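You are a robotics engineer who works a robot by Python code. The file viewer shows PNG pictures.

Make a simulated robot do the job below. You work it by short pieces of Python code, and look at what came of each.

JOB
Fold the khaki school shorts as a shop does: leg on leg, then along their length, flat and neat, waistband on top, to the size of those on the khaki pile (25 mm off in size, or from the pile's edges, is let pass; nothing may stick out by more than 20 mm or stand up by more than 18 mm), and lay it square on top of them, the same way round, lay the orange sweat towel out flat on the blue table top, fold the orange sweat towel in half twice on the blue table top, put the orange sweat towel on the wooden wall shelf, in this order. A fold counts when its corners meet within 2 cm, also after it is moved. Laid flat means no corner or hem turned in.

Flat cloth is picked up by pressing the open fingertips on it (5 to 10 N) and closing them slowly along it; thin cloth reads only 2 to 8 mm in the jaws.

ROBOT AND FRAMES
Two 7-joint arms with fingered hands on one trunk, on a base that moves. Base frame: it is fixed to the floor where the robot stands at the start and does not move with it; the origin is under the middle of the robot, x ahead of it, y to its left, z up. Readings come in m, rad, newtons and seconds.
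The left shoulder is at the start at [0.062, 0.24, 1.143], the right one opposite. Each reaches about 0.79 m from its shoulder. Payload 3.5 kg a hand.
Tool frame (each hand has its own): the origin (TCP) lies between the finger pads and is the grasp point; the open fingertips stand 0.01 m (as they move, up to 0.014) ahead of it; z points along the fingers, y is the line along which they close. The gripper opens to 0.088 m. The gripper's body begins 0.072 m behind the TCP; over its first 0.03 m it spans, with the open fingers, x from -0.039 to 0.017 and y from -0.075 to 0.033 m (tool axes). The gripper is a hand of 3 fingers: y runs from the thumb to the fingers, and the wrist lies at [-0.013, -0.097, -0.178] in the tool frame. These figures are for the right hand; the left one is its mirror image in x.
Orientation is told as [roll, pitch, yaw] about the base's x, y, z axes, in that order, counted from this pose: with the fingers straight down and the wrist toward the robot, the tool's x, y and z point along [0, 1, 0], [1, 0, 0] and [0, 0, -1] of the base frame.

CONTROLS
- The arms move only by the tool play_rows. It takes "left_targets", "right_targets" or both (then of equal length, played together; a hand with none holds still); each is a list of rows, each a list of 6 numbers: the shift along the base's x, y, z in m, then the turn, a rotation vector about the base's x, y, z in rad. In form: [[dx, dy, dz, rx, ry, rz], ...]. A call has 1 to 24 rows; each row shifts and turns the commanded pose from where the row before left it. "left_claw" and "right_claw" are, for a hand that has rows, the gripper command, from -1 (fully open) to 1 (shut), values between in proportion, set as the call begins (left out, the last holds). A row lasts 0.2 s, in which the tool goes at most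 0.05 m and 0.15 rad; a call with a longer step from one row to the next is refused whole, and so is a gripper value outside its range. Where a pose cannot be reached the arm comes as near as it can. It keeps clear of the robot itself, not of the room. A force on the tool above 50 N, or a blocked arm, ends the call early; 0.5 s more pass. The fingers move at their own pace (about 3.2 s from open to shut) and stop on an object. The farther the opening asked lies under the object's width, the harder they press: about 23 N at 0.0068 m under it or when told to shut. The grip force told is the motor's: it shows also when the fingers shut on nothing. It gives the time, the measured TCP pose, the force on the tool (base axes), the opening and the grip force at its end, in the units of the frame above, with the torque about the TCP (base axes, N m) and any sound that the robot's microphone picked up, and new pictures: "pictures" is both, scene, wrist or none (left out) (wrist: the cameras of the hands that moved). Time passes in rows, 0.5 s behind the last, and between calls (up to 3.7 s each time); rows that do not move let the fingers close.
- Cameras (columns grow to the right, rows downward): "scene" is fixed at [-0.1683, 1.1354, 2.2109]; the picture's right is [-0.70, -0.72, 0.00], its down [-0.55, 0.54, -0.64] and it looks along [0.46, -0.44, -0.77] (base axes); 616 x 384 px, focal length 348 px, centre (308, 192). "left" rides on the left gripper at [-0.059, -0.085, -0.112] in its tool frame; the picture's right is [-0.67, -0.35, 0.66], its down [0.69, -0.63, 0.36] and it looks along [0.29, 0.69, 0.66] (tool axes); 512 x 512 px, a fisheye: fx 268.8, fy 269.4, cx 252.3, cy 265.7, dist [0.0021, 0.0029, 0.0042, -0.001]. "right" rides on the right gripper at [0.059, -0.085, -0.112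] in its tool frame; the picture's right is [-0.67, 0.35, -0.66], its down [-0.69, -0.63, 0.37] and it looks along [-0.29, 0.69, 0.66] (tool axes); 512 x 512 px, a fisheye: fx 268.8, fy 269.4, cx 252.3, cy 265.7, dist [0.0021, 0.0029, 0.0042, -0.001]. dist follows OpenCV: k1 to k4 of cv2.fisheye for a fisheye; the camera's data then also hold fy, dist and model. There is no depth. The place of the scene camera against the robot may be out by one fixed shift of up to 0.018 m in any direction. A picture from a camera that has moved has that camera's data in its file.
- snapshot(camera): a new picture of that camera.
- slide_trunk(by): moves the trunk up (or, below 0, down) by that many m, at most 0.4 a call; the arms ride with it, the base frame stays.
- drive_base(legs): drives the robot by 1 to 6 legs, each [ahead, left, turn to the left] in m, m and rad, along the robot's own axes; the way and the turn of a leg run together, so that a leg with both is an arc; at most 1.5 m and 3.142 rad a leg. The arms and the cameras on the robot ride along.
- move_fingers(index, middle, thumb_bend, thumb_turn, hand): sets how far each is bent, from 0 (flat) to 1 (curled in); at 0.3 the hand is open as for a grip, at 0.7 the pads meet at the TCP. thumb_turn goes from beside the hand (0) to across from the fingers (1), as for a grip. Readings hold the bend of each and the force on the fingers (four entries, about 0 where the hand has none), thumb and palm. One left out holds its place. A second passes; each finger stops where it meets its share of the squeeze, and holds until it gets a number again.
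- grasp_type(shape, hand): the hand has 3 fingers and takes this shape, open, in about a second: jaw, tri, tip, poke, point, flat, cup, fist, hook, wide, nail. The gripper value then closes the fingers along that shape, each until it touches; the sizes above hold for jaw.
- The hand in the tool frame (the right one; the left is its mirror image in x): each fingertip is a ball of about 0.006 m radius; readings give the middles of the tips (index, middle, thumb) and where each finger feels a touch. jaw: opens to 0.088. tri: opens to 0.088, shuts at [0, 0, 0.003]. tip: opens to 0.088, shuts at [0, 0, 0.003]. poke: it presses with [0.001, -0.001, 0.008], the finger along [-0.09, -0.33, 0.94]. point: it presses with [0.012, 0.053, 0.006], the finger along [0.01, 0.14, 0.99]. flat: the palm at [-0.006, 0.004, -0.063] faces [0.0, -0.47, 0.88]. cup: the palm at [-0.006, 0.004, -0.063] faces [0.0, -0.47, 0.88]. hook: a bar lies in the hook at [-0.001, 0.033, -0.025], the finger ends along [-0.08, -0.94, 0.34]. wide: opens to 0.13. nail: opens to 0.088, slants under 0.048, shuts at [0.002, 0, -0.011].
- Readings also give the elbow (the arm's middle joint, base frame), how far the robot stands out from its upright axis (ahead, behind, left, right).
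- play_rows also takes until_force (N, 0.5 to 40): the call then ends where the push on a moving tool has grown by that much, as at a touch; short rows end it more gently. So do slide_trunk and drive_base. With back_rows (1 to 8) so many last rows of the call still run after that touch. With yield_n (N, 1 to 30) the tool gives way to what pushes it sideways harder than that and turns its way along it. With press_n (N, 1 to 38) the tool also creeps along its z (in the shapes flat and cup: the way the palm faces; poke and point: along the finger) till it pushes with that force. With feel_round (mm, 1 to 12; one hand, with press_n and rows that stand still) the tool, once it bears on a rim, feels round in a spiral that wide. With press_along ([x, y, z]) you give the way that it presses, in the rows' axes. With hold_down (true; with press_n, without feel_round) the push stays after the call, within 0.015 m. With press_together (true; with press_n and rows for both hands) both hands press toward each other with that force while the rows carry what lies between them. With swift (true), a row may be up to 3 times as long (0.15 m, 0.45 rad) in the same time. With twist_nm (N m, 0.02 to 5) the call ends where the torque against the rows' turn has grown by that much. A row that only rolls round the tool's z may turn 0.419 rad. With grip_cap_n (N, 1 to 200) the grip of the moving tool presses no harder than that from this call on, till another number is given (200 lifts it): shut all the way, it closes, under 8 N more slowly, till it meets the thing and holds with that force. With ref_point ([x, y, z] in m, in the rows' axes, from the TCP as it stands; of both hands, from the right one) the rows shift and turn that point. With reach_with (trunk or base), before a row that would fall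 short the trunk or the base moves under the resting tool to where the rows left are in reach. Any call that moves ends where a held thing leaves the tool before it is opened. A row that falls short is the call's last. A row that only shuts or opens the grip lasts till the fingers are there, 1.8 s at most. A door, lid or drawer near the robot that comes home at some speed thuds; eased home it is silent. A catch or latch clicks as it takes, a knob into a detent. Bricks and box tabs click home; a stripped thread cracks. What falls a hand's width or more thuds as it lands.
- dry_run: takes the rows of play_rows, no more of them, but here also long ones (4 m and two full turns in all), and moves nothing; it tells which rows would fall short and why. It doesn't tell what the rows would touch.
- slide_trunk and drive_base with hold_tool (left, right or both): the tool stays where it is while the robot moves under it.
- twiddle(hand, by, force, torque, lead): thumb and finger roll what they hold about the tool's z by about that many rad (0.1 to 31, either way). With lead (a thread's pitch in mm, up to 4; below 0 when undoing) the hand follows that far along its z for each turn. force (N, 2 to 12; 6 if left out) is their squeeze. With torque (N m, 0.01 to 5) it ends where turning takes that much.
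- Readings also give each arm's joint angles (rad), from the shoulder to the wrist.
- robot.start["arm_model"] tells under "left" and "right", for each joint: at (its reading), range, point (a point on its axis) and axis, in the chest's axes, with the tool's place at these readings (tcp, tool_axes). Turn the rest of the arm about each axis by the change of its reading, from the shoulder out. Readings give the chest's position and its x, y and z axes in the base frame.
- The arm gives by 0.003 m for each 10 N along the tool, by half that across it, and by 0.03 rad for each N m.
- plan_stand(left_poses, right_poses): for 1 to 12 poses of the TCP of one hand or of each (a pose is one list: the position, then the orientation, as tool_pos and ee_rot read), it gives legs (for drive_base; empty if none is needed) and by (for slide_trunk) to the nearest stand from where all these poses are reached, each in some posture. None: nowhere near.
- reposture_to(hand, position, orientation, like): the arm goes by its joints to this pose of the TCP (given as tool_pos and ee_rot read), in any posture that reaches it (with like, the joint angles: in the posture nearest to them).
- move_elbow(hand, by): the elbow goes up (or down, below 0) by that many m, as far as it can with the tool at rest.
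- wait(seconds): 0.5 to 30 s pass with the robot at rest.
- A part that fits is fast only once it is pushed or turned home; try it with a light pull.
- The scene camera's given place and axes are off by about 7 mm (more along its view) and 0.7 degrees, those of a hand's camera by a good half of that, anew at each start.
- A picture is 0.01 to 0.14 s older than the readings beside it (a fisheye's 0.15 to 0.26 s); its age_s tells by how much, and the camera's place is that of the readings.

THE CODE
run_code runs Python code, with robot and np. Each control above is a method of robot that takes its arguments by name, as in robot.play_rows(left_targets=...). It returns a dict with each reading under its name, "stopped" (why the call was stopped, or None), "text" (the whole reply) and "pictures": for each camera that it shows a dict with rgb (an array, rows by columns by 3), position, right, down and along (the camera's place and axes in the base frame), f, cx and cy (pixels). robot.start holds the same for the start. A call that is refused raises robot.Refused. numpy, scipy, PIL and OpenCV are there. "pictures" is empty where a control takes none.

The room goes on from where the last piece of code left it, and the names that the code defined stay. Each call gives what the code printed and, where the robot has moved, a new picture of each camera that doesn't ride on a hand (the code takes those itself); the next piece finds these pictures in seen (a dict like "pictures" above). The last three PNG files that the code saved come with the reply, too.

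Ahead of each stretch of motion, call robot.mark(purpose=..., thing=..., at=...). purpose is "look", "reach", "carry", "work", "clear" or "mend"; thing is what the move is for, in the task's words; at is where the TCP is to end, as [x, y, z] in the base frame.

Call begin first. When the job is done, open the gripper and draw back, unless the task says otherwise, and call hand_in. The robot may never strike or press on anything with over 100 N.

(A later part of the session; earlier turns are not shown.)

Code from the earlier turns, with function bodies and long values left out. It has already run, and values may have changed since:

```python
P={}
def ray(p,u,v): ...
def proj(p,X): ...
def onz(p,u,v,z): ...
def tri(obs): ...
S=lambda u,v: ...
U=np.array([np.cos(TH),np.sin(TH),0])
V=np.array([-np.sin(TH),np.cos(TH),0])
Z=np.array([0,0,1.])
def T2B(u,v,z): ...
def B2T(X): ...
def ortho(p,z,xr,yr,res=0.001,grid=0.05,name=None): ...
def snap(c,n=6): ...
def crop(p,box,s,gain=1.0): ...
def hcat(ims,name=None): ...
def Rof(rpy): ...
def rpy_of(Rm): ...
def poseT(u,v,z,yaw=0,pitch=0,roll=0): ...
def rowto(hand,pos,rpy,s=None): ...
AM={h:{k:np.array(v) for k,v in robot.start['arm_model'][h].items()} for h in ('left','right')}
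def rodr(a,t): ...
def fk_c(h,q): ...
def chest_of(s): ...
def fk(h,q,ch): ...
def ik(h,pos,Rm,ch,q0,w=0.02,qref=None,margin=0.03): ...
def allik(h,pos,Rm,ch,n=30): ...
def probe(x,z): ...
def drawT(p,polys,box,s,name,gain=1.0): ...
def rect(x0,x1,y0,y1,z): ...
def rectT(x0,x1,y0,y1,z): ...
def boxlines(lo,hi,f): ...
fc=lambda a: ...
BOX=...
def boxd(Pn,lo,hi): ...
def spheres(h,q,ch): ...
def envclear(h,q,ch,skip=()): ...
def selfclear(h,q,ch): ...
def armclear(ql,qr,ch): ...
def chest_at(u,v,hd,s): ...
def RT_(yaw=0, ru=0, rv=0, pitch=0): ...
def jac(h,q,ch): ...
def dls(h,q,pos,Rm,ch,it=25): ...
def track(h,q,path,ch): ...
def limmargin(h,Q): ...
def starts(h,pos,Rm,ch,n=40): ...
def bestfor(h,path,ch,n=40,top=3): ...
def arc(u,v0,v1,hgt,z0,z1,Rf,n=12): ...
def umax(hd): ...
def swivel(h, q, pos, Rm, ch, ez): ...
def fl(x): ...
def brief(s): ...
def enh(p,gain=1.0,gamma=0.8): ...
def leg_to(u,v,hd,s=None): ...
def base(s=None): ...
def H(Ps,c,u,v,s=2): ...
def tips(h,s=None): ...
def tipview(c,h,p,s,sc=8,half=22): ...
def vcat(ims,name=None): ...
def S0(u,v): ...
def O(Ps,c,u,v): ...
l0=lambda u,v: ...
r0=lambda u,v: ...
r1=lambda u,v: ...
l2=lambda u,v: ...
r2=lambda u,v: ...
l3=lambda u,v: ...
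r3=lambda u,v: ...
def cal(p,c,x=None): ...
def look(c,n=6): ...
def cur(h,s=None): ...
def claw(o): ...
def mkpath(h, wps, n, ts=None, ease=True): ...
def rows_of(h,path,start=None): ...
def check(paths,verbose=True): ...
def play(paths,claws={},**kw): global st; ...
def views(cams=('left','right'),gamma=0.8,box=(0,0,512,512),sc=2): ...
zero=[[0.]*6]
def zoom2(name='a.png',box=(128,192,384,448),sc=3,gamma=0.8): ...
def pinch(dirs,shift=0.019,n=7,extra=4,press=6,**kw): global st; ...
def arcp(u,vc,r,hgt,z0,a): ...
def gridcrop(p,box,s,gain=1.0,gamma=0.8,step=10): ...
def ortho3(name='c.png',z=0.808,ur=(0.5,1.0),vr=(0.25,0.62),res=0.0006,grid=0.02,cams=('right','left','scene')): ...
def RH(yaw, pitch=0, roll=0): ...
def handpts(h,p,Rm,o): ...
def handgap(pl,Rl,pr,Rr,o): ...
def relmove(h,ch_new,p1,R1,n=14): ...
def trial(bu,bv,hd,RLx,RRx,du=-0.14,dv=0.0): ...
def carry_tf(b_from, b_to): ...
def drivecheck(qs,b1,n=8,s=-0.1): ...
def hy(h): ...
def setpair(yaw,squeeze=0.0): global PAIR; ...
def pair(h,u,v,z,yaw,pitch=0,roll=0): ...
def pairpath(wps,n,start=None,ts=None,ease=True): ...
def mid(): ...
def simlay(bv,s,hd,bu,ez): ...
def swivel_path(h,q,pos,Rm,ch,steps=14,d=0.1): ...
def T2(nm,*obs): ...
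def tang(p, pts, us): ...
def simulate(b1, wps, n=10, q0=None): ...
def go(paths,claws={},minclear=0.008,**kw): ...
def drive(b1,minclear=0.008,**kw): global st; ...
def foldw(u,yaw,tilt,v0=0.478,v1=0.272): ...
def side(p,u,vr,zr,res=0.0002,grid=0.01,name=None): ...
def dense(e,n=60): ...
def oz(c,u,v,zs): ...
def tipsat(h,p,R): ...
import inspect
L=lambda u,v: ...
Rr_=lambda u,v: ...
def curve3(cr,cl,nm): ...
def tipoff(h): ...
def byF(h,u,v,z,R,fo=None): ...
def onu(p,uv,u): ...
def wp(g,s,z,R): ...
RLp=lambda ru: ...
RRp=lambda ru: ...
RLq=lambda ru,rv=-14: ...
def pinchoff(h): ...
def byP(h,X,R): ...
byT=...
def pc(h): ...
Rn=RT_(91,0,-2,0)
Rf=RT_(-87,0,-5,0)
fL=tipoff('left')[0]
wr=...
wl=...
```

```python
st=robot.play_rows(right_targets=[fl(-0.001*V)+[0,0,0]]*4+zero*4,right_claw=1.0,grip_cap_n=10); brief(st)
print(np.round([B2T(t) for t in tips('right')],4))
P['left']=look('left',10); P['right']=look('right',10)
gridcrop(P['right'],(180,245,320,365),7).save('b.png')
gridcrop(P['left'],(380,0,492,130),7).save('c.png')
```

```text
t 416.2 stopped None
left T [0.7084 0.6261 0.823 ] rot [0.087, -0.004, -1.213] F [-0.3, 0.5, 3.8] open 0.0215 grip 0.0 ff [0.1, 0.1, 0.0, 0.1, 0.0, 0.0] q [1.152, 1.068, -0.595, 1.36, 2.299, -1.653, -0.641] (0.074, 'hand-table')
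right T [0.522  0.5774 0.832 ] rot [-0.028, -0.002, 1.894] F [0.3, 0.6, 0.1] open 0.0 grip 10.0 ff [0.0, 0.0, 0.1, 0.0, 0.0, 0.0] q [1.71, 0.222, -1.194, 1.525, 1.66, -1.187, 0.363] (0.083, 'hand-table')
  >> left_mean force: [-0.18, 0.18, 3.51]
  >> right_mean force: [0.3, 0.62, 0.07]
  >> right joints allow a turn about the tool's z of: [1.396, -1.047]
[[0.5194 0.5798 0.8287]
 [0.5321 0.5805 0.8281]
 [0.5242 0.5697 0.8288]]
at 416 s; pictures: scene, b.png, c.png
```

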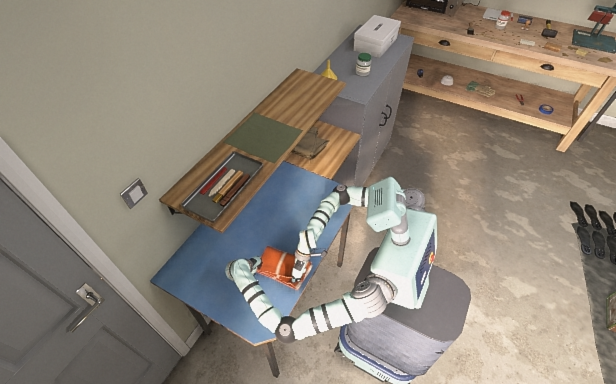

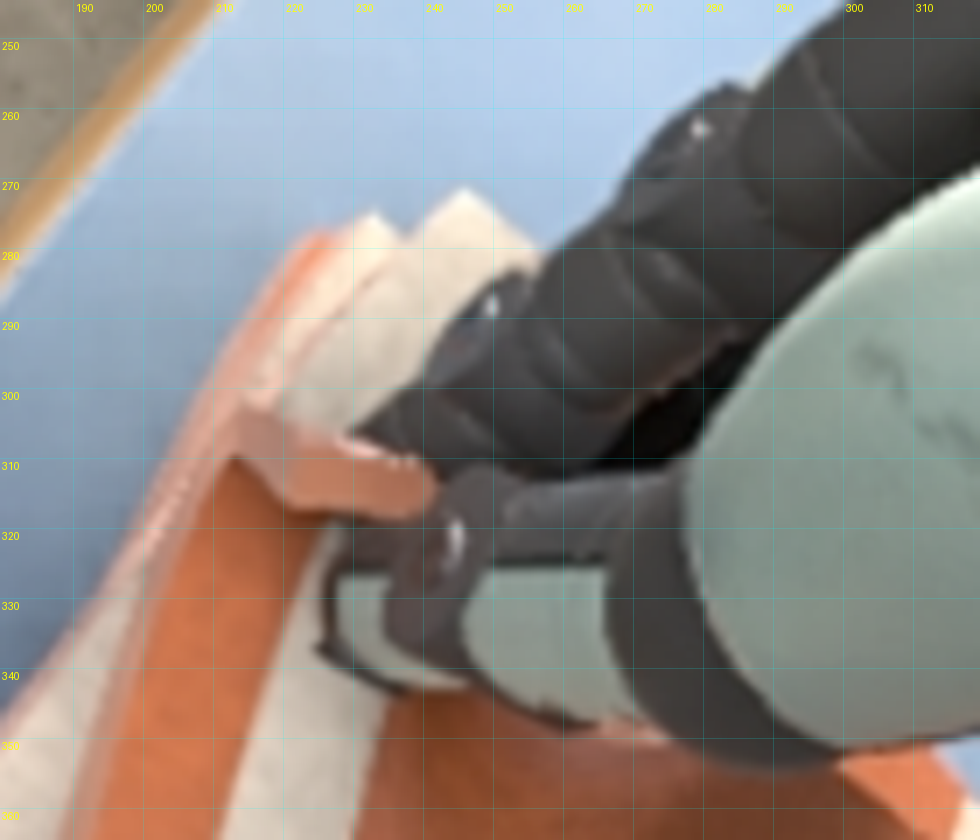

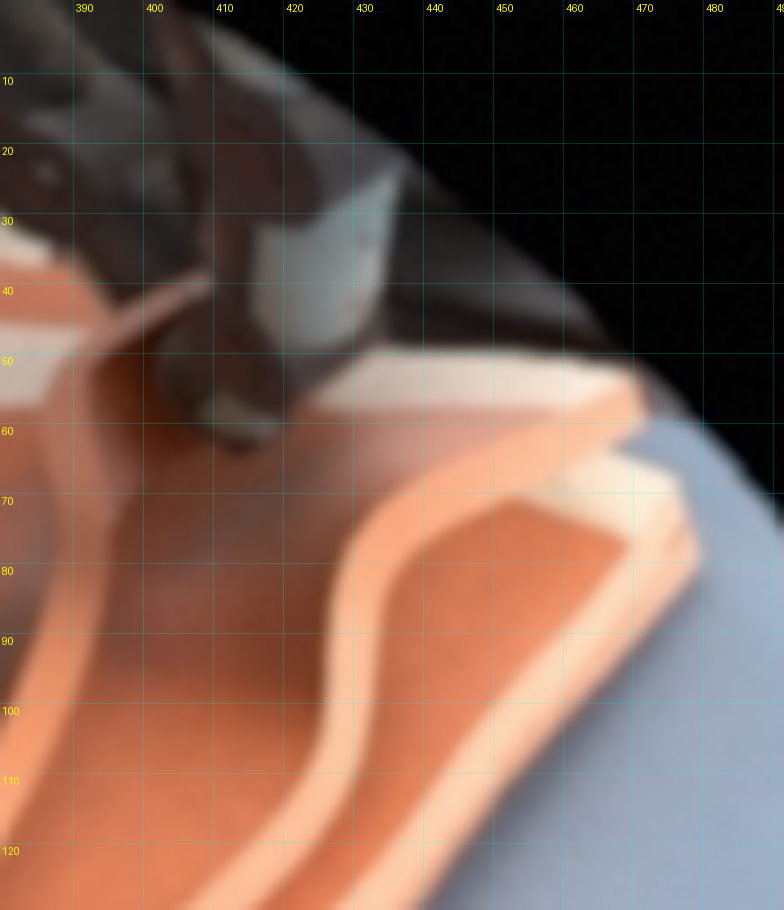

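```python
T2('L3 corner',L(470,53),Rr_(246,271.5)); T2('L2 corner',L(476,68),Rr_(233,275)); T2('L4 corner',L(410,39),Rr_(213,307))
c0=pc('right'); print(np.round(B2T(c0),4))
w=[byP('right',c0+0.006*V+0.002*U+0.004*Z,RT_(91,-4,-2,0)),byP('right',c0+0.018*V+0.004*U+0.003*Z,RT_(91,-12,-2,0))]
robot.mark(purpose='work',thing='orange sweat towel: outer top corner onto the others',at=fl(w[-1][0]))
go({'right':mkpath('right',w,8)})
P['left']=look('left',10); P['right']=look('right',10)
crop(enh(P['right'],1,0.8),(0,0,512,512),2).save('a.png')
gridcrop(P['right'],(180,245,320,365),7).save('b.png')
gridcrop(P['left'],(400,0,512,130),7).save('c.png')
```

```text
L3 corner [0.513 0.611 0.824] [0.0003 0.0003]
L2 corner [0.512 0.611 0.812] [0.0001 0.0001]
L4 corner [0.51  0.568 0.828] [0.0052 0.0052]
[0.525  0.5749 0.8286]
right ikerr 0.0004 (0.082, 'hand-table') (0.097, 'upper-trunk') lim 0.45 maxstep 0.003 0.035 qend [ 1.86  0.05 -1.24  1.24  1.85 -1.37  0.36] elbow [0.501 0.253 1.024]
arms (0.096, 'Lcam-Rfing')
dry: ['every row is in reach']
t 418.2 stopped None
left T [0.7084 0.6261 0.823 ] rot [0.087, -0.004, -1.213] F [-0.9, 1.0, 3.8] open 0.022 grip 0.2 ff [0.0, 0.0, 0.1, 0.1, 0.1, 0.0] q [1.154, 1.068, -0.595, 1.36, 2.299, -1.653, -0.641] (0.075, 'hand-table')
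right T [0.5263 0.5956 0.8345] rot [-0.035, 0.206, 1.882] F [-0.6, 1.0, 0.3] open 0.0 grip 10.0 ff [0.1, 0.0, 0.0, 0.0, 0.0, 0.0] q [1.866, 0.065, -1.237, 1.264, 1.843, -1.372, 0.372] (0.085, 'hand-table')
  >> right joints allow a turn about the tool's z of: [0.698, -0.524]
at 418 s; pictures: scene, a.png, b.png, c.png
```

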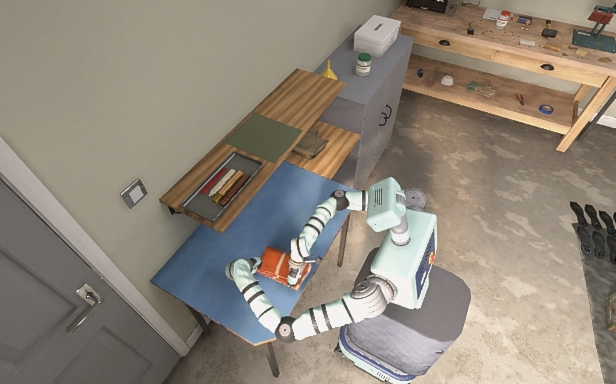

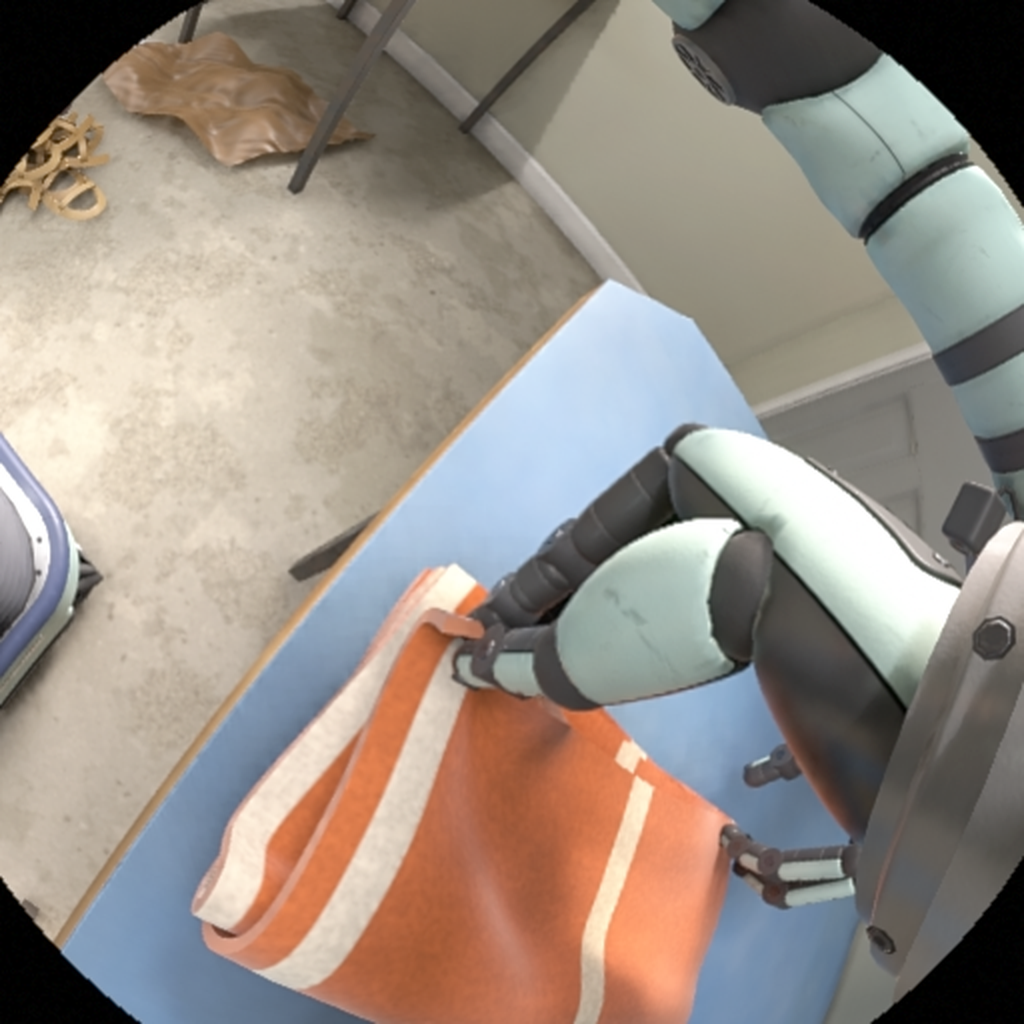

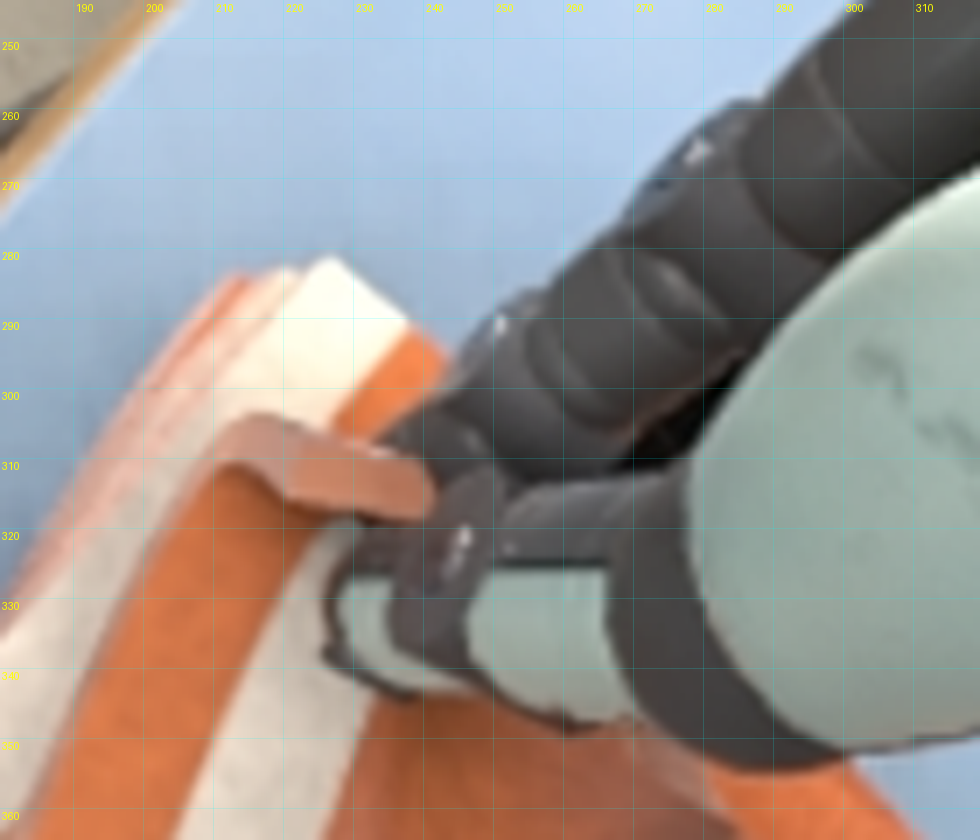

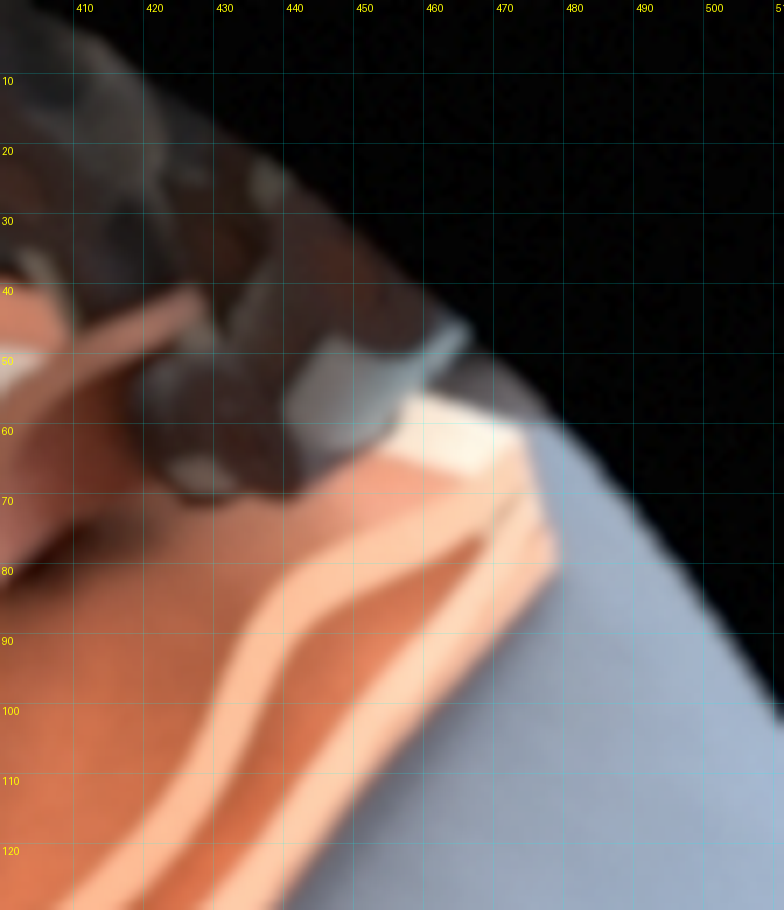

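```python
pr,Rr=cur('right'); print(np.round([B2T(t) for t in tips('right')],4))
Rn=RT_(91,0,-2,0)
pathR=[(pr-0.001*Z,Rr),(pr-0.002*Z,Rr),(pr-0.002*Z,Rr),(pr-0.002*Z+0.001*V,Rr)]
rest=mkpath('right',[byT('right',T2B(0.5265,0.592,0.8295),RT_(91,-5,-2,0),0.016),byT('right',T2B(0.5255,0.600,0.8275),Rn,0.016),byT('right',T2B(0.525,0.601,0.818),Rn,0.016)],9,ts=[0.4,0.65,1])
pathR+=rest
go({'right':pathR},claws={'right':0.016})
print(np.round([B2T(t) for t in tips('right')],4))
P['left']=look('left',10); P['right']=look('right',10)
crop(enh(P['right'],1,0.8),(0,0,512,512),2).save('a.png')
gridcrop(P['right'],(170,255,310,375),7).save('b.png')
gridcrop(P['left'],(400,0,512,130),7).save('c.png')
```

```text
[[0.5238 0.5972 0.8308]
 [0.5365 0.5977 0.8301]
 [0.5285 0.5873 0.833 ]]
right ikerr 0.0003 (0.07, 'hand-table') (0.097, 'upper-trunk') lim 0.45 maxstep 0.005 0.051 qend [ 1.73  0.08 -1.2   1.33  1.65 -1.16  0.29] elbow [0.504 0.233 0.988]
arms (0.091, 'Lcam-Rfing')
dry: ['every row is in reach']
t 421.2 stopped None
left T [0.7083 0.626  0.823 ] rot [0.087, -0.004, -1.213] F [0.0, 0.5, 3.4] open 0.0223 grip 0.0 ff [0.0, 0.0, 0.1, 0.0, 0.1, 0.0] q [1.152, 1.068, -0.595, 1.358, 2.299, -1.653, -0.641] (0.074, 'hand-table')
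right T [0.5248 0.6154 0.8219] rot [-0.035, 0.003, 1.89] F [0.9, -0.2, 3.7] open 0.0174 grip 0.1 ff [0.0, 0.0, 0.0, 0.0, 0.1, 0.0] q [1.737, 0.089, -1.201, 1.34, 1.651, -1.164, 0.305] (0.074, 'hand-table')
  >> right joints allow a turn about the tool's z of: [1.047, -0.698]
[[0.52   0.6291 0.8187]
 [0.5336 0.6302 0.8179]
 [0.5252 0.5998 0.8201]]
at 421 s; pictures: scene, a.png, b.png, c.png
```

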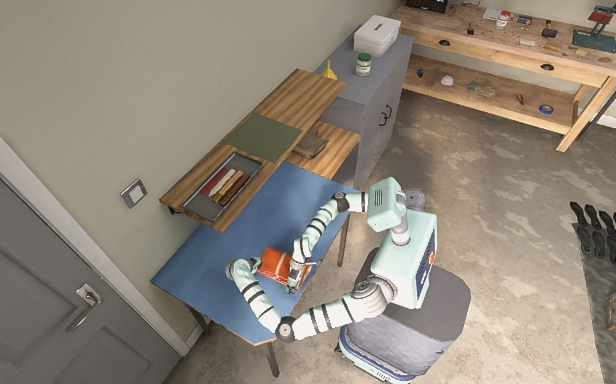

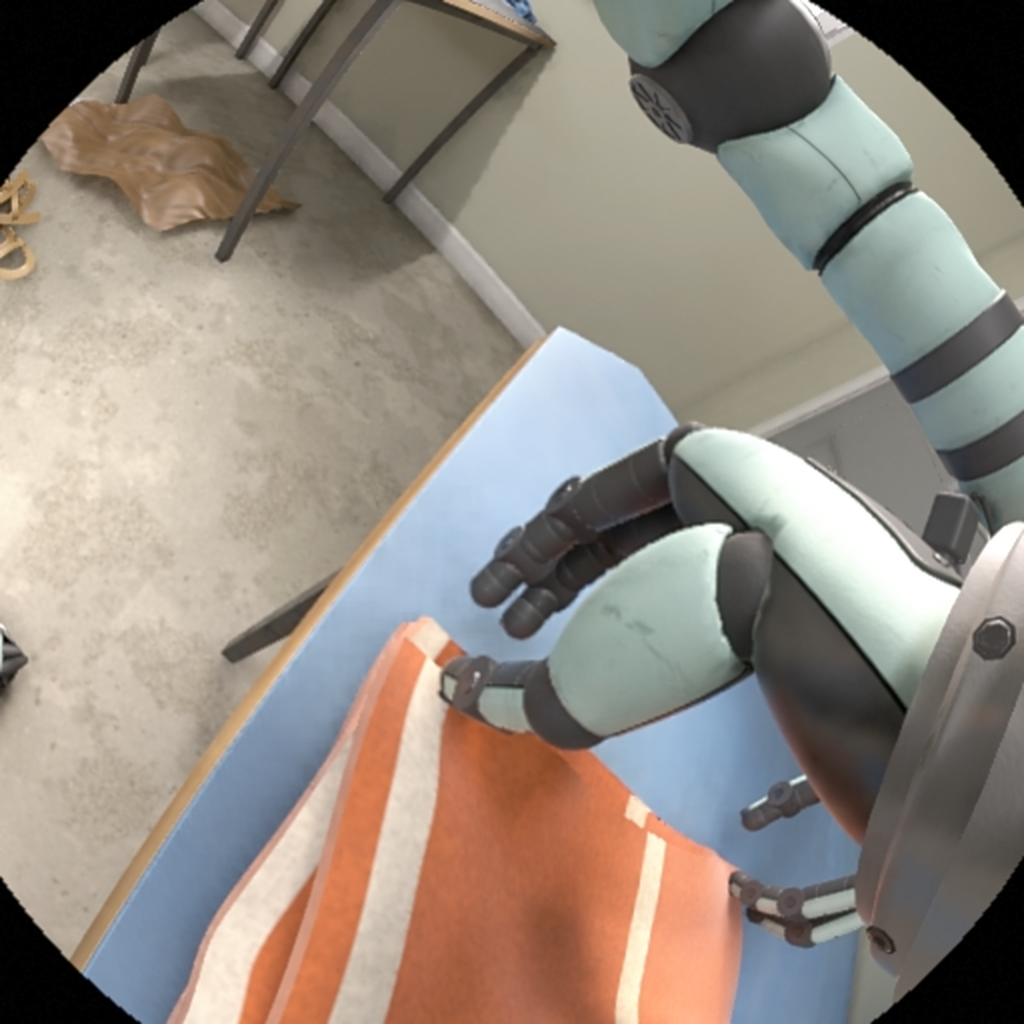

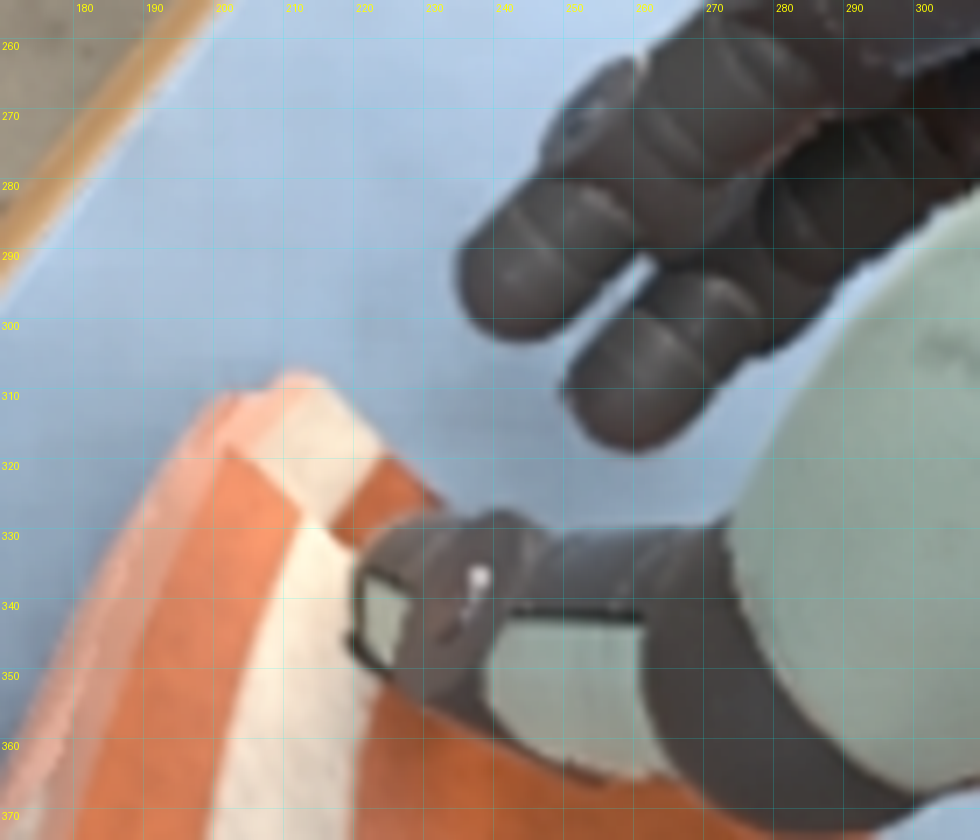

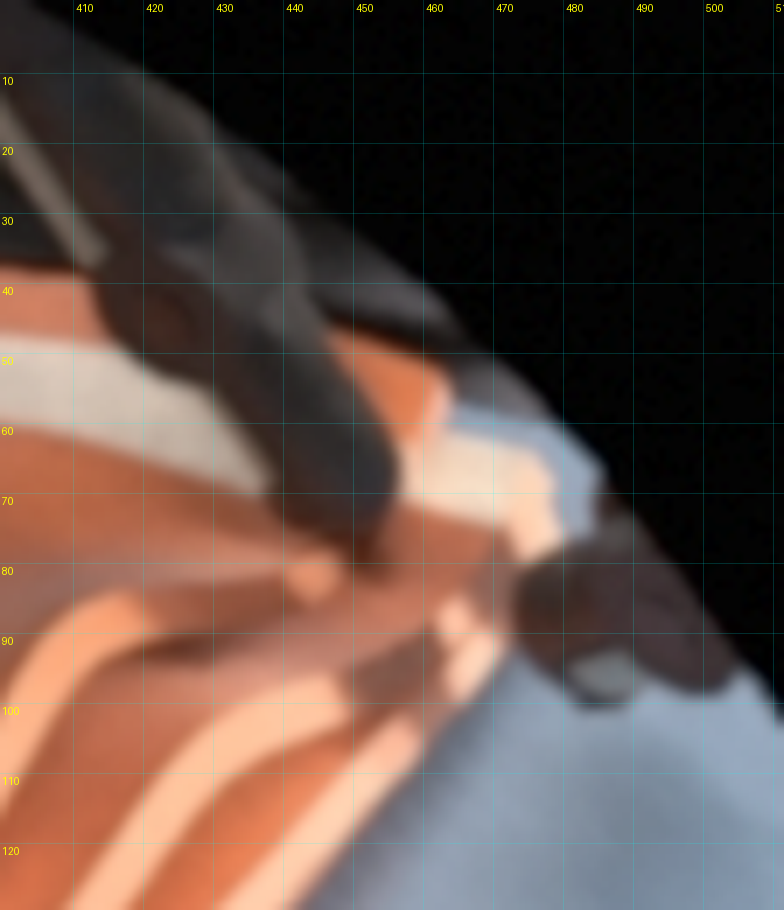

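```python
T2('L4 corner',L(462,53),Rr_(202,318.5)); T2('L3 corner',L(476,65),Rr_(215,308)); oz('right',203,311,[0.803]); oz('right',210,308,[0.809])
crop(enh(P['left'],1,0.8),(0,0,512,512),2).save('a.png')
ortho3('c.png',0.815,(0.48,0.78),(0.44,0.68),0.0005,0.02)
```

```text
L4 corner [0.507 0.6   0.818] [0. 0.]
L3 corner [0.511 0.612 0.815] [0.0001 0.0001]
right (203, 311) [(np.float64(0.5105), np.float64(0.6126), np.float64(0.803))]
right (210, 308) [(np.float64(0.5108), np.float64(0.6135), np.float64(0.809))]
at 421 s; pictures: a.png, c.png
```

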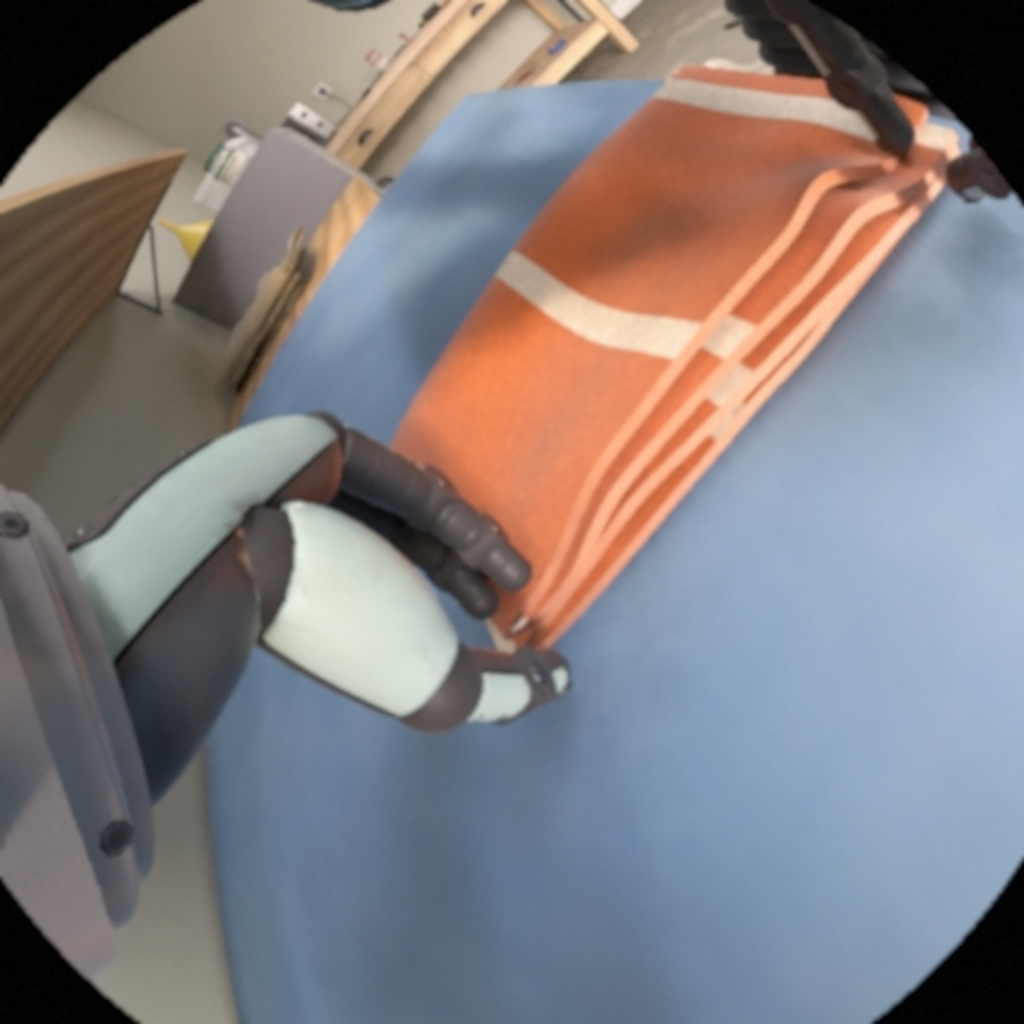

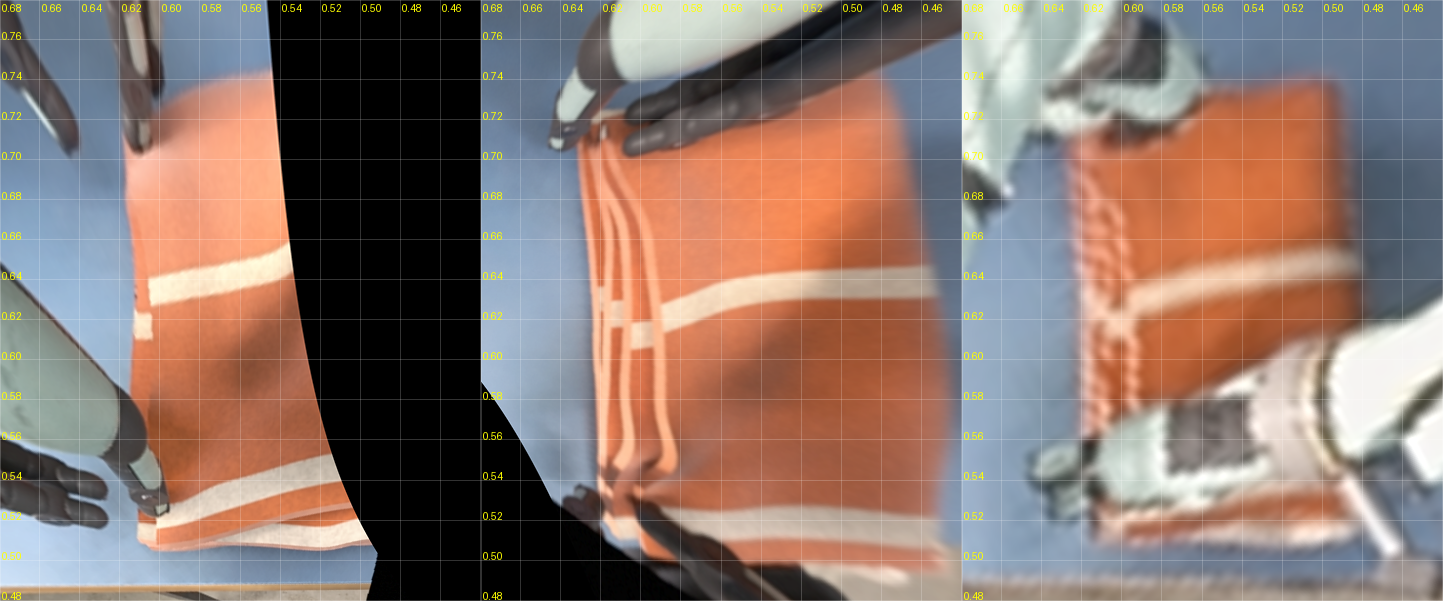

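```python
print(BOX); print(base())
```

```text
{'table': ([0.492, -0.02, 0.775], [1.1, 0.885, 0.8]), 'board': ([0.667, -0.44, 0.775], [1.1, -0.02, 0.8]), 'shelf': ([0.787, -0.412, 1.11], [1.1, 0.67, 1.135]), 'tray': ([0.84, 0.31, 1.14], [1.01, 0.66, 1.18]), 'wall': ([1.1, -3, 0], [1.5, 3, 3]), 'cab': ([0.685, -1.5, 0], [1.1, -0.462, 0.995]), 'brR': ([0.95, -0.4, 1.06], [1.1, -0.375, 1.11]), 'brL': ([0.95, 0.625, 1.06], [1.1, 0.65, 1.11]), 'brR2': ([1.02, -0.4, 1.0], [1.1, -0.375, 1.11]), 'brL2': ([1.02, 0.625, 1.0], [1.1, 0.65, 1.11]), 'pile': ([0.8, -0.32, 0.79], [1.06, -0.09, 0.826])}
(np.float64(0.1053), np.float64(0.3602), np.float64(-0.1))
at 421 s; pictures: none, as the robot has not moved
```

```python
def W(u,v,z,yaw,pitch=0,ru=0): return (T2B(u,v,z),RT_(yaw,ru,0,pitch))
for b in [(0.02,0.38,0),(-0.04,0.38,0),(-0.10,0.38,0)]:
    print('=====',b)
    simulate(b,{'left':[W(0.62,0.535,0.87,-87),W(0.62,0.535,0.82,-87),W(0.58,0.46,0.82,-42),W(0.535,0.38,0.82,3)]})
    simulate(b,{'left':[W(0.58,0.46,0.87,-42),W(0.535,0.38,0.87,3),W(0.45,0.47,0.87,-5,-40),W(0.44,0.475,0.83,-8,-62),W(0.485,0.47,0.812,-8,-62)],
                'right':[W(0.47,0.45,0.89,60),W(0.44,0.33,0.89,20,-15),W(0.43,0.29,0.87,8,-40),W(0.44,0.28,0.83,8,-62),W(0.485,0.285,0.812,8,-62)]})
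```

```text
===== (0.02, 0.38, 0)
left start [0.621 0.645 0.826] ikerr 0.0004 (0.069, 'hand-table') (0.16, 'wrist-trunk') lim 0.52 qend [ 1.55  0.59 -1.17  1.94  1.47 -2.14  2.35] elbow [0.43  0.674 0.976]
left start [0.621 0.645 0.826] ikerr 0.1093 (0.061, 'hand-table') (-0.096, 'fore-trunk') lim 0.02 qend [-0.2  -0.25 -0.37  2.26  0.22 -0.16 -0.49] elbow [0.005 0.54  0.758]
right start [0.438 0.634 0.825] ikerr 0.1452 (0.061, 'hand-table') (-0.096, 'fore-trunk') lim 0.02 qend [-0.21 -0.27 -0.32  2.28  0.54 -0.19 -0.78] elbow [0.004 0.231 0.76 ]
arms (-0.031, 'Lcam-Rhand')
===== (-0.04, 0.38, 0)
left start [0.561 0.645 0.826] ikerr 0.0004 (0.069, 'hand-table') (0.162, 'upper-trunk') lim 0.56 qend [ 1.57  0.57 -1.16  1.72  1.36 -1.93  2.09] elbow [0.372 0.667 0.982]
left start [0.561 0.645 0.826] ikerr 0.0003 (0.061, 'hand-table') (0.083, 'wrist-trunk') lim 0.02 qend [ 0.86  0.82 -1.24  2.17 -0.49 -1.62  2.15] elbow [0.241 0.792 0.846]
right start [0.378 0.634 0.825] ikerr 0.0650 (0.061, 'hand-table') (-0.071, 'elbow-trunk') lim 0.02 qend [ 0.05 -0.2  -0.23  2.14 -0.02 -0.24 -0.11] elbow [0.011 0.209 0.735]
arms (-0.029, 'Lcam-Rhand')
===== (-0.1, 0.38, 0)
left start [0.501 0.645 0.826] ikerr 0.2711 (0.065, 'hand-table') (0.117, 'upper-trunk') lim 0.06 qend [ 1.9   0.32 -1.93  0.11  2.77 -1.34  0.49] elbow [0.319 0.569 1.038]
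left start [0.501 0.645 0.826] ikerr 0.0002 (0.061, 'hand-table') (0.14, 'wrist-trunk') lim 0.19 qend [ 1.33  0.86 -1.64  1.99 -0.17 -1.82  2.57] elbow [0.262 0.767 0.937]
right start [0.318 0.634 0.825] ikerr 0.0004 (0.061, 'hand-table') (0.116, 'upper-trunk') lim 0.11 qend [ 1.2   0.89 -1.5   2.01 -0.29 -1.7   2.45] elbow [ 0.241 -0.019  0.917]
arms (-0.029, 'Lcam-Rhand')
at 421 s; pictures: none, as the robot has not moved
```

```python
am=robot.start['arm_model']
print({h:[np.round(j['range'],2).tolist() for j in (am[h]['joints'] if isinstance(am[h],dict) and 'joints' in am[h] else am[h])] for h in ('left','right')})
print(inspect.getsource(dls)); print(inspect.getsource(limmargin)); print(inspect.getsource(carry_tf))
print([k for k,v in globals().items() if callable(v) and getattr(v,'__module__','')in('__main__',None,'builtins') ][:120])
```

```text
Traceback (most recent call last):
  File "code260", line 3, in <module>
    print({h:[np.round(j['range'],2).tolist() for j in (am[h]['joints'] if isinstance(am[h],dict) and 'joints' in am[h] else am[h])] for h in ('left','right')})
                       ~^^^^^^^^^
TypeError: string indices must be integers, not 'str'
at 421 s; pictures: none, as the robot has not moved
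```

```python
rng=np.random.default_rng(0)
def sols(h,pose,ch,n=60):
    out=[]
    for i in range(n):
        q=AM[h]['range'][:,0]+rng.random(7)*(AM[h]['range'][:,1]-AM[h]['range'][:,0]); q[3]=1.5; q[0]=rng.uniform(-0.5,2); q[1]=rng.uniform(0,1.3)
        q,e=dls(h,q,pose[0],pose[1],ch,60)
        if e<1e-3 and q[2]<0.3:
            out.append((min(limmargin(h,q[None]),0.5)+2*min(selfclear(h,q,ch)[0],0.12),q))
    out.sort(key=lambda x:-x[0]); return out
for bu in (-0.10,-0.18,-0.26):
  for yaw,pit in ((10,-62),(25,-62),(10,-50)):
    ch=chest_at(bu,0.38,0,-0.1); o=sols('right',W(0.485,0.285,0.812,yaw,pit),ch,40)
    print(bu,yaw,pit)
    seen_=[]
    for sc,q in o:
        if all(np.abs(q-s).max()>1.0 for s in seen_):
            seen_.append(q); print('   %.2f'%sc,np.round(q,2),selfclear('right',q,ch),np.round(B2T(fk('right',q,ch)[2][3]),2))
        if len(seen_)>=3: break
```

```text
-0.1 10 -62
   0.74 [ 0.64  0.66 -0.8   1.99 -0.7  -1.04  1.82] (0.178, 'upper-trunk') [ 0.13 -0.    0.8 ]
   0.74 [ 0.55  0.56 -0.68  1.99  1.92  0.89 -1.94] (0.16, 'upper-trunk') [0.11 0.01 0.77]
   0.74 [ 1.51  0.88 -1.88  2.01  1.83  1.91 -1.59] (0.196, 'upper-trunk') [0.28 0.01 0.98]
-0.1 25 -62
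   0.74 [ 0.44  0.53 -0.44  1.96  2.33  0.32 -2.01] (0.153, 'upper-trunk') [0.08 0.02 0.76]
   0.74 [ 0.4   0.41 -0.34  1.95 -0.29 -0.24  0.81] (0.131, 'upper-trunk') [0.07 0.04 0.75]
   0.74 [ 1.18  1.04 -1.49  1.98  1.8   1.23 -1.31] (0.22, 'upper-trunk') [ 0.22 -0.05  0.94]
-0.1 10 -50
   0.68 [ 0.5   0.42 -0.49  2.07  2.39  0.93 -2.51] (0.133, 'upper-trunk') [0.1  0.05 0.75]
   0.68 [ 0.52  0.46 -0.52  2.07 -0.27 -0.96  1.19] (0.141, 'upper-trunk') [0.11 0.04 0.76]
   0.65 [ 1.47  0.96 -1.7   2.1   2.17  1.67 -1.64] (0.197, 'wrist-trunk') [ 0.27 -0.02  0.99]
-0.18 10 -62
   0.74 [ 0.81  0.62 -0.79  1.71 -0.72 -0.9   1.9 ] (0.174, 'upper-trunk') [0.1  0.02 0.82]
   0.74 [ 0.94  0.73 -0.99  1.71  1.95  1.06 -1.63] (0.189, 'upper-trunk') [0.13 0.   0.85]
   0.60 [ 1.81  0.7  -2.21  1.71  2.13  1.81 -1.18] (0.163, 'upper-trunk') [0.23 0.07 1.04]
-0.18 25 -62
   0.74 [ 0.65  0.47 -0.41  1.65 -0.72 -0.19  1.36] (0.146, 'upper-trunk') [0.06 0.04 0.78]
   0.74 [ 1.02  0.88 -1.09  1.67 -0.89 -0.78  2.37] (0.207, 'upper-trunk') [ 0.13 -0.03  0.89]
   0.74 [ 0.67  0.53 -0.47  1.66  2.15  0.25 -1.67] (0.156, 'upper-trunk') [0.07 0.03 0.79]
-0.18 10 -50
   0.74 [ 1.05  0.8  -1.03  1.8  -0.2  -1.11  1.9 ] (0.199, 'upper-trunk') [ 0.15 -0.01  0.88]
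   0.74 [ 0.98  0.75 -0.93  1.79  2.35  1.06 -1.92] (0.193, 'upper-trunk') [ 0.14 -0.    0.86]
   0.73 [ 1.76  0.85 -1.98  1.8   2.37  1.48 -1.27] (0.18, 'upper-trunk') [0.22 0.03 1.04]
-0.26 10 -62
   0.74 [ 1.48  0.72 -1.65  1.35  2.1   1.24 -1.16] (0.183, 'upper-trunk') [0.13 0.05 0.96]
   0.74 [ 0.87  0.35 -0.46  1.33 -1.01 -0.47  1.75] (0.134, 'upper-trunk') [0.04 0.09 0.8 ]
   0.74 [ 0.9   0.41 -0.55  1.33  1.89  0.55 -1.59] (0.144, 'upper-trunk') [0.05 0.08 0.81]
-0.26 25 -62
   0.74 [ 0.85  0.32 -0.25  1.26  2.25 -0.07 -1.78] (0.127, 'upper-trunk') [0.04 0.09 0.8 ]
   0.74 [ 0.87  0.39 -0.35  1.26  0.66  0.06 -0.15] (0.139, 'upper-trunk') [0.04 0.08 0.8 ]
   0.74 [ 1.38  0.79 -1.5   1.28  1.79  0.87 -0.76] (0.193, 'upper-trunk') [0.12 0.02 0.95]
-0.26 10 -50
   0.74 [ 1.    0.53 -0.68  1.42 -0.31 -0.71  1.49] (0.165, 'upper-trunk') [0.07 0.05 0.84]
   0.65 [ 1.03  0.57 -0.74  1.42  2.45  0.74 -1.95] (0.17, 'upper-trunk') [0.08 0.05 0.85]
   0.64 [ 0.84  0.07 -0.05  1.41 -0.05 -0.48  0.4 ] (0.085, 'upper-trunk') [0.02 0.16 0.78]
at 421 s; pictures: none, as the robot has not moved
```

```python
pl,Rl=cur('left'); pr,Rr=cur('right')
pathL=mkpath('left',[(pl+0.02*Z,Rl),(pl+0.055*Z+0.0*V,RT_(-82,0,-8,0))],6)
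pathR=mkpath('right',[(pr+0.02*Z,Rr),(pr+0.055*Z-0.012*V,RT_(84,0,-2,0))],6)
robot.mark(purpose='clear',thing='orange sweat towel, folded twice',at=fl(pathR[-1][0]))
if go({'left':pathL,'right':pathR}):
    st=robot.wait(seconds=1.0)
views()
```

```text
left ikerr 0.0003 (0.063, 'wrist-shelf') (0.219, 'upper-trunk') lim 0.53 maxstep 0.012 0.029 qend [ 1.19  1.15 -0.56  1.45  2.3  -1.61 -0.53] elbow [0.421 0.822 0.985]
right ikerr 0.0003 (0.081, 'hand-table') (0.107, 'upper-trunk') lim 0.49 maxstep 0.013 0.034 qend [ 1.84  0.16 -1.18  1.45  1.67 -1.22  0.54] elbow [0.513 0.22  1.027]
arms (0.084, 'Lcam-Rfing')
dry: ['every row is in reach']
t 422.9 stopped None
left T [0.7083 0.626  0.8767] rot [0.134, -0.017, -1.126] F [0.4, 0.5, 0.6] open 0.0223 grip 0.1 ff [0.1, 0.0, 0.1, 0.0, 0.1, 0.0] q [1.192, 1.152, -0.564, 1.466, 2.293, -1.613, -0.508] (0.063, 'wrist-shelf')
right T [0.5249 0.6036 0.8756] rot [-0.035, -0.003, 1.775] F [-0.2, 1.2, 0.4] open 0.0174 grip 0.2 ff [0.1, 0.0, 0.0, 0.0, 0.0, 0.0] q [1.838, 0.173, -1.173, 1.463, 1.667, -1.229, 0.545] (0.127, 'hand-table')
  >> left joints allow a turn about the tool's z of: [0.873, -2.443]
  >> right joints allow a turn about the tool's z of: [0.873, -0.873]
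at 424 s; pictures: scene, a.png, b.png
```

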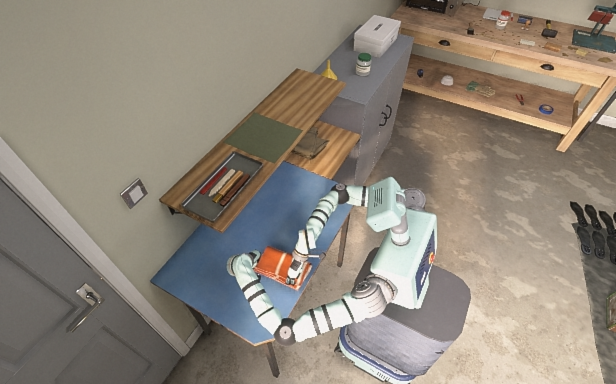

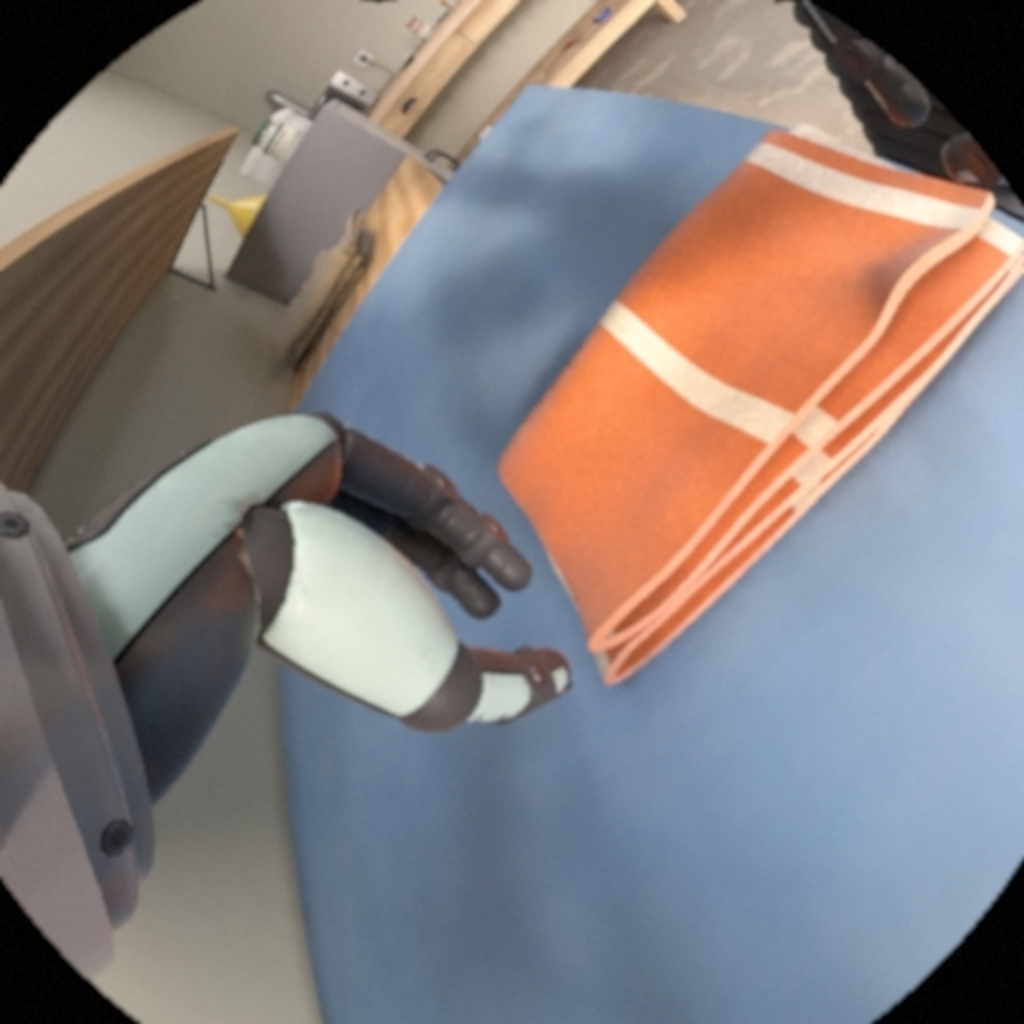

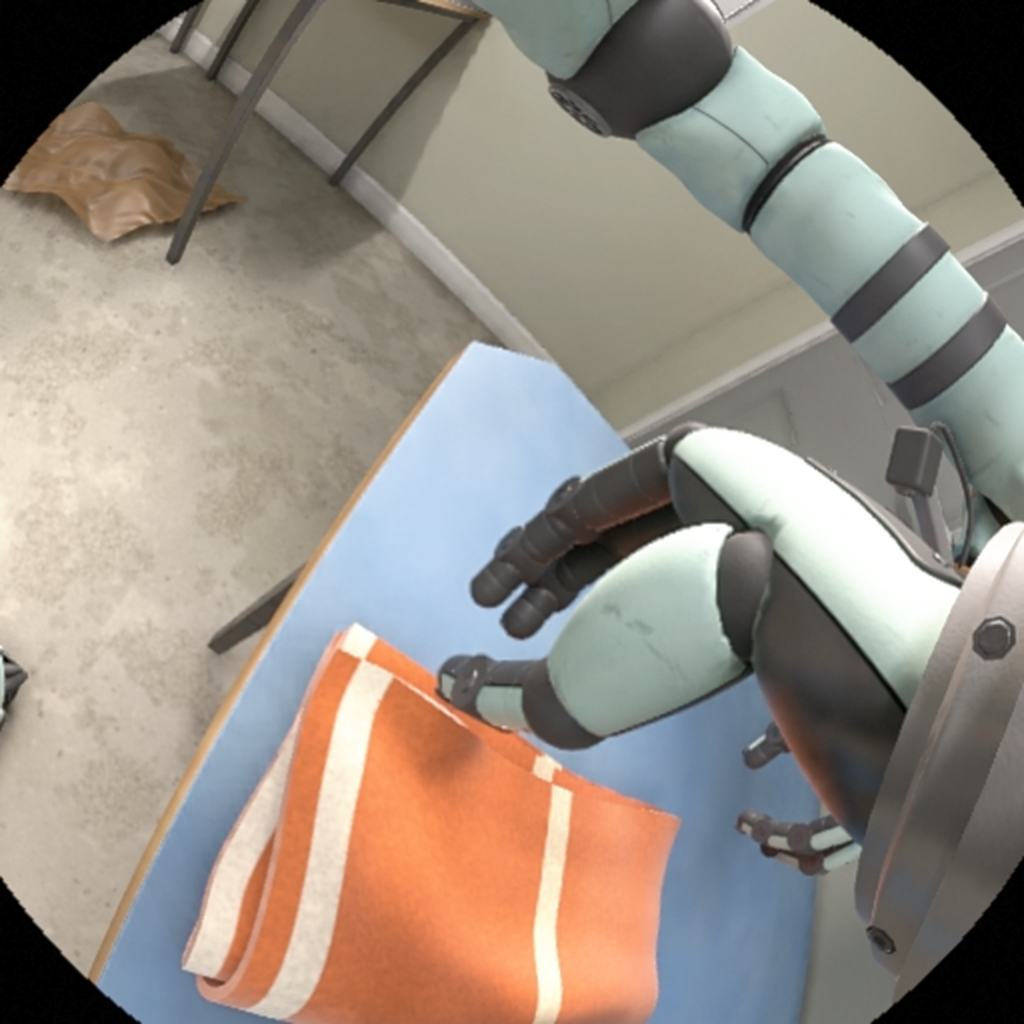

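```python
P['left']=look('left',10); P['right']=look('right',10)
hcat([gridcrop(P['left'],(442,75,512,155),10),gridcrop(P['right'],(145,295,225,375),10)],'a.png')
hcat([gridcrop(P['left'],(280,290,340,350),10),gridcrop(P['right'],(300,385,360,445),10)],'b.png')
```

```text
at 424 s; pictures: a.png, b.png
```

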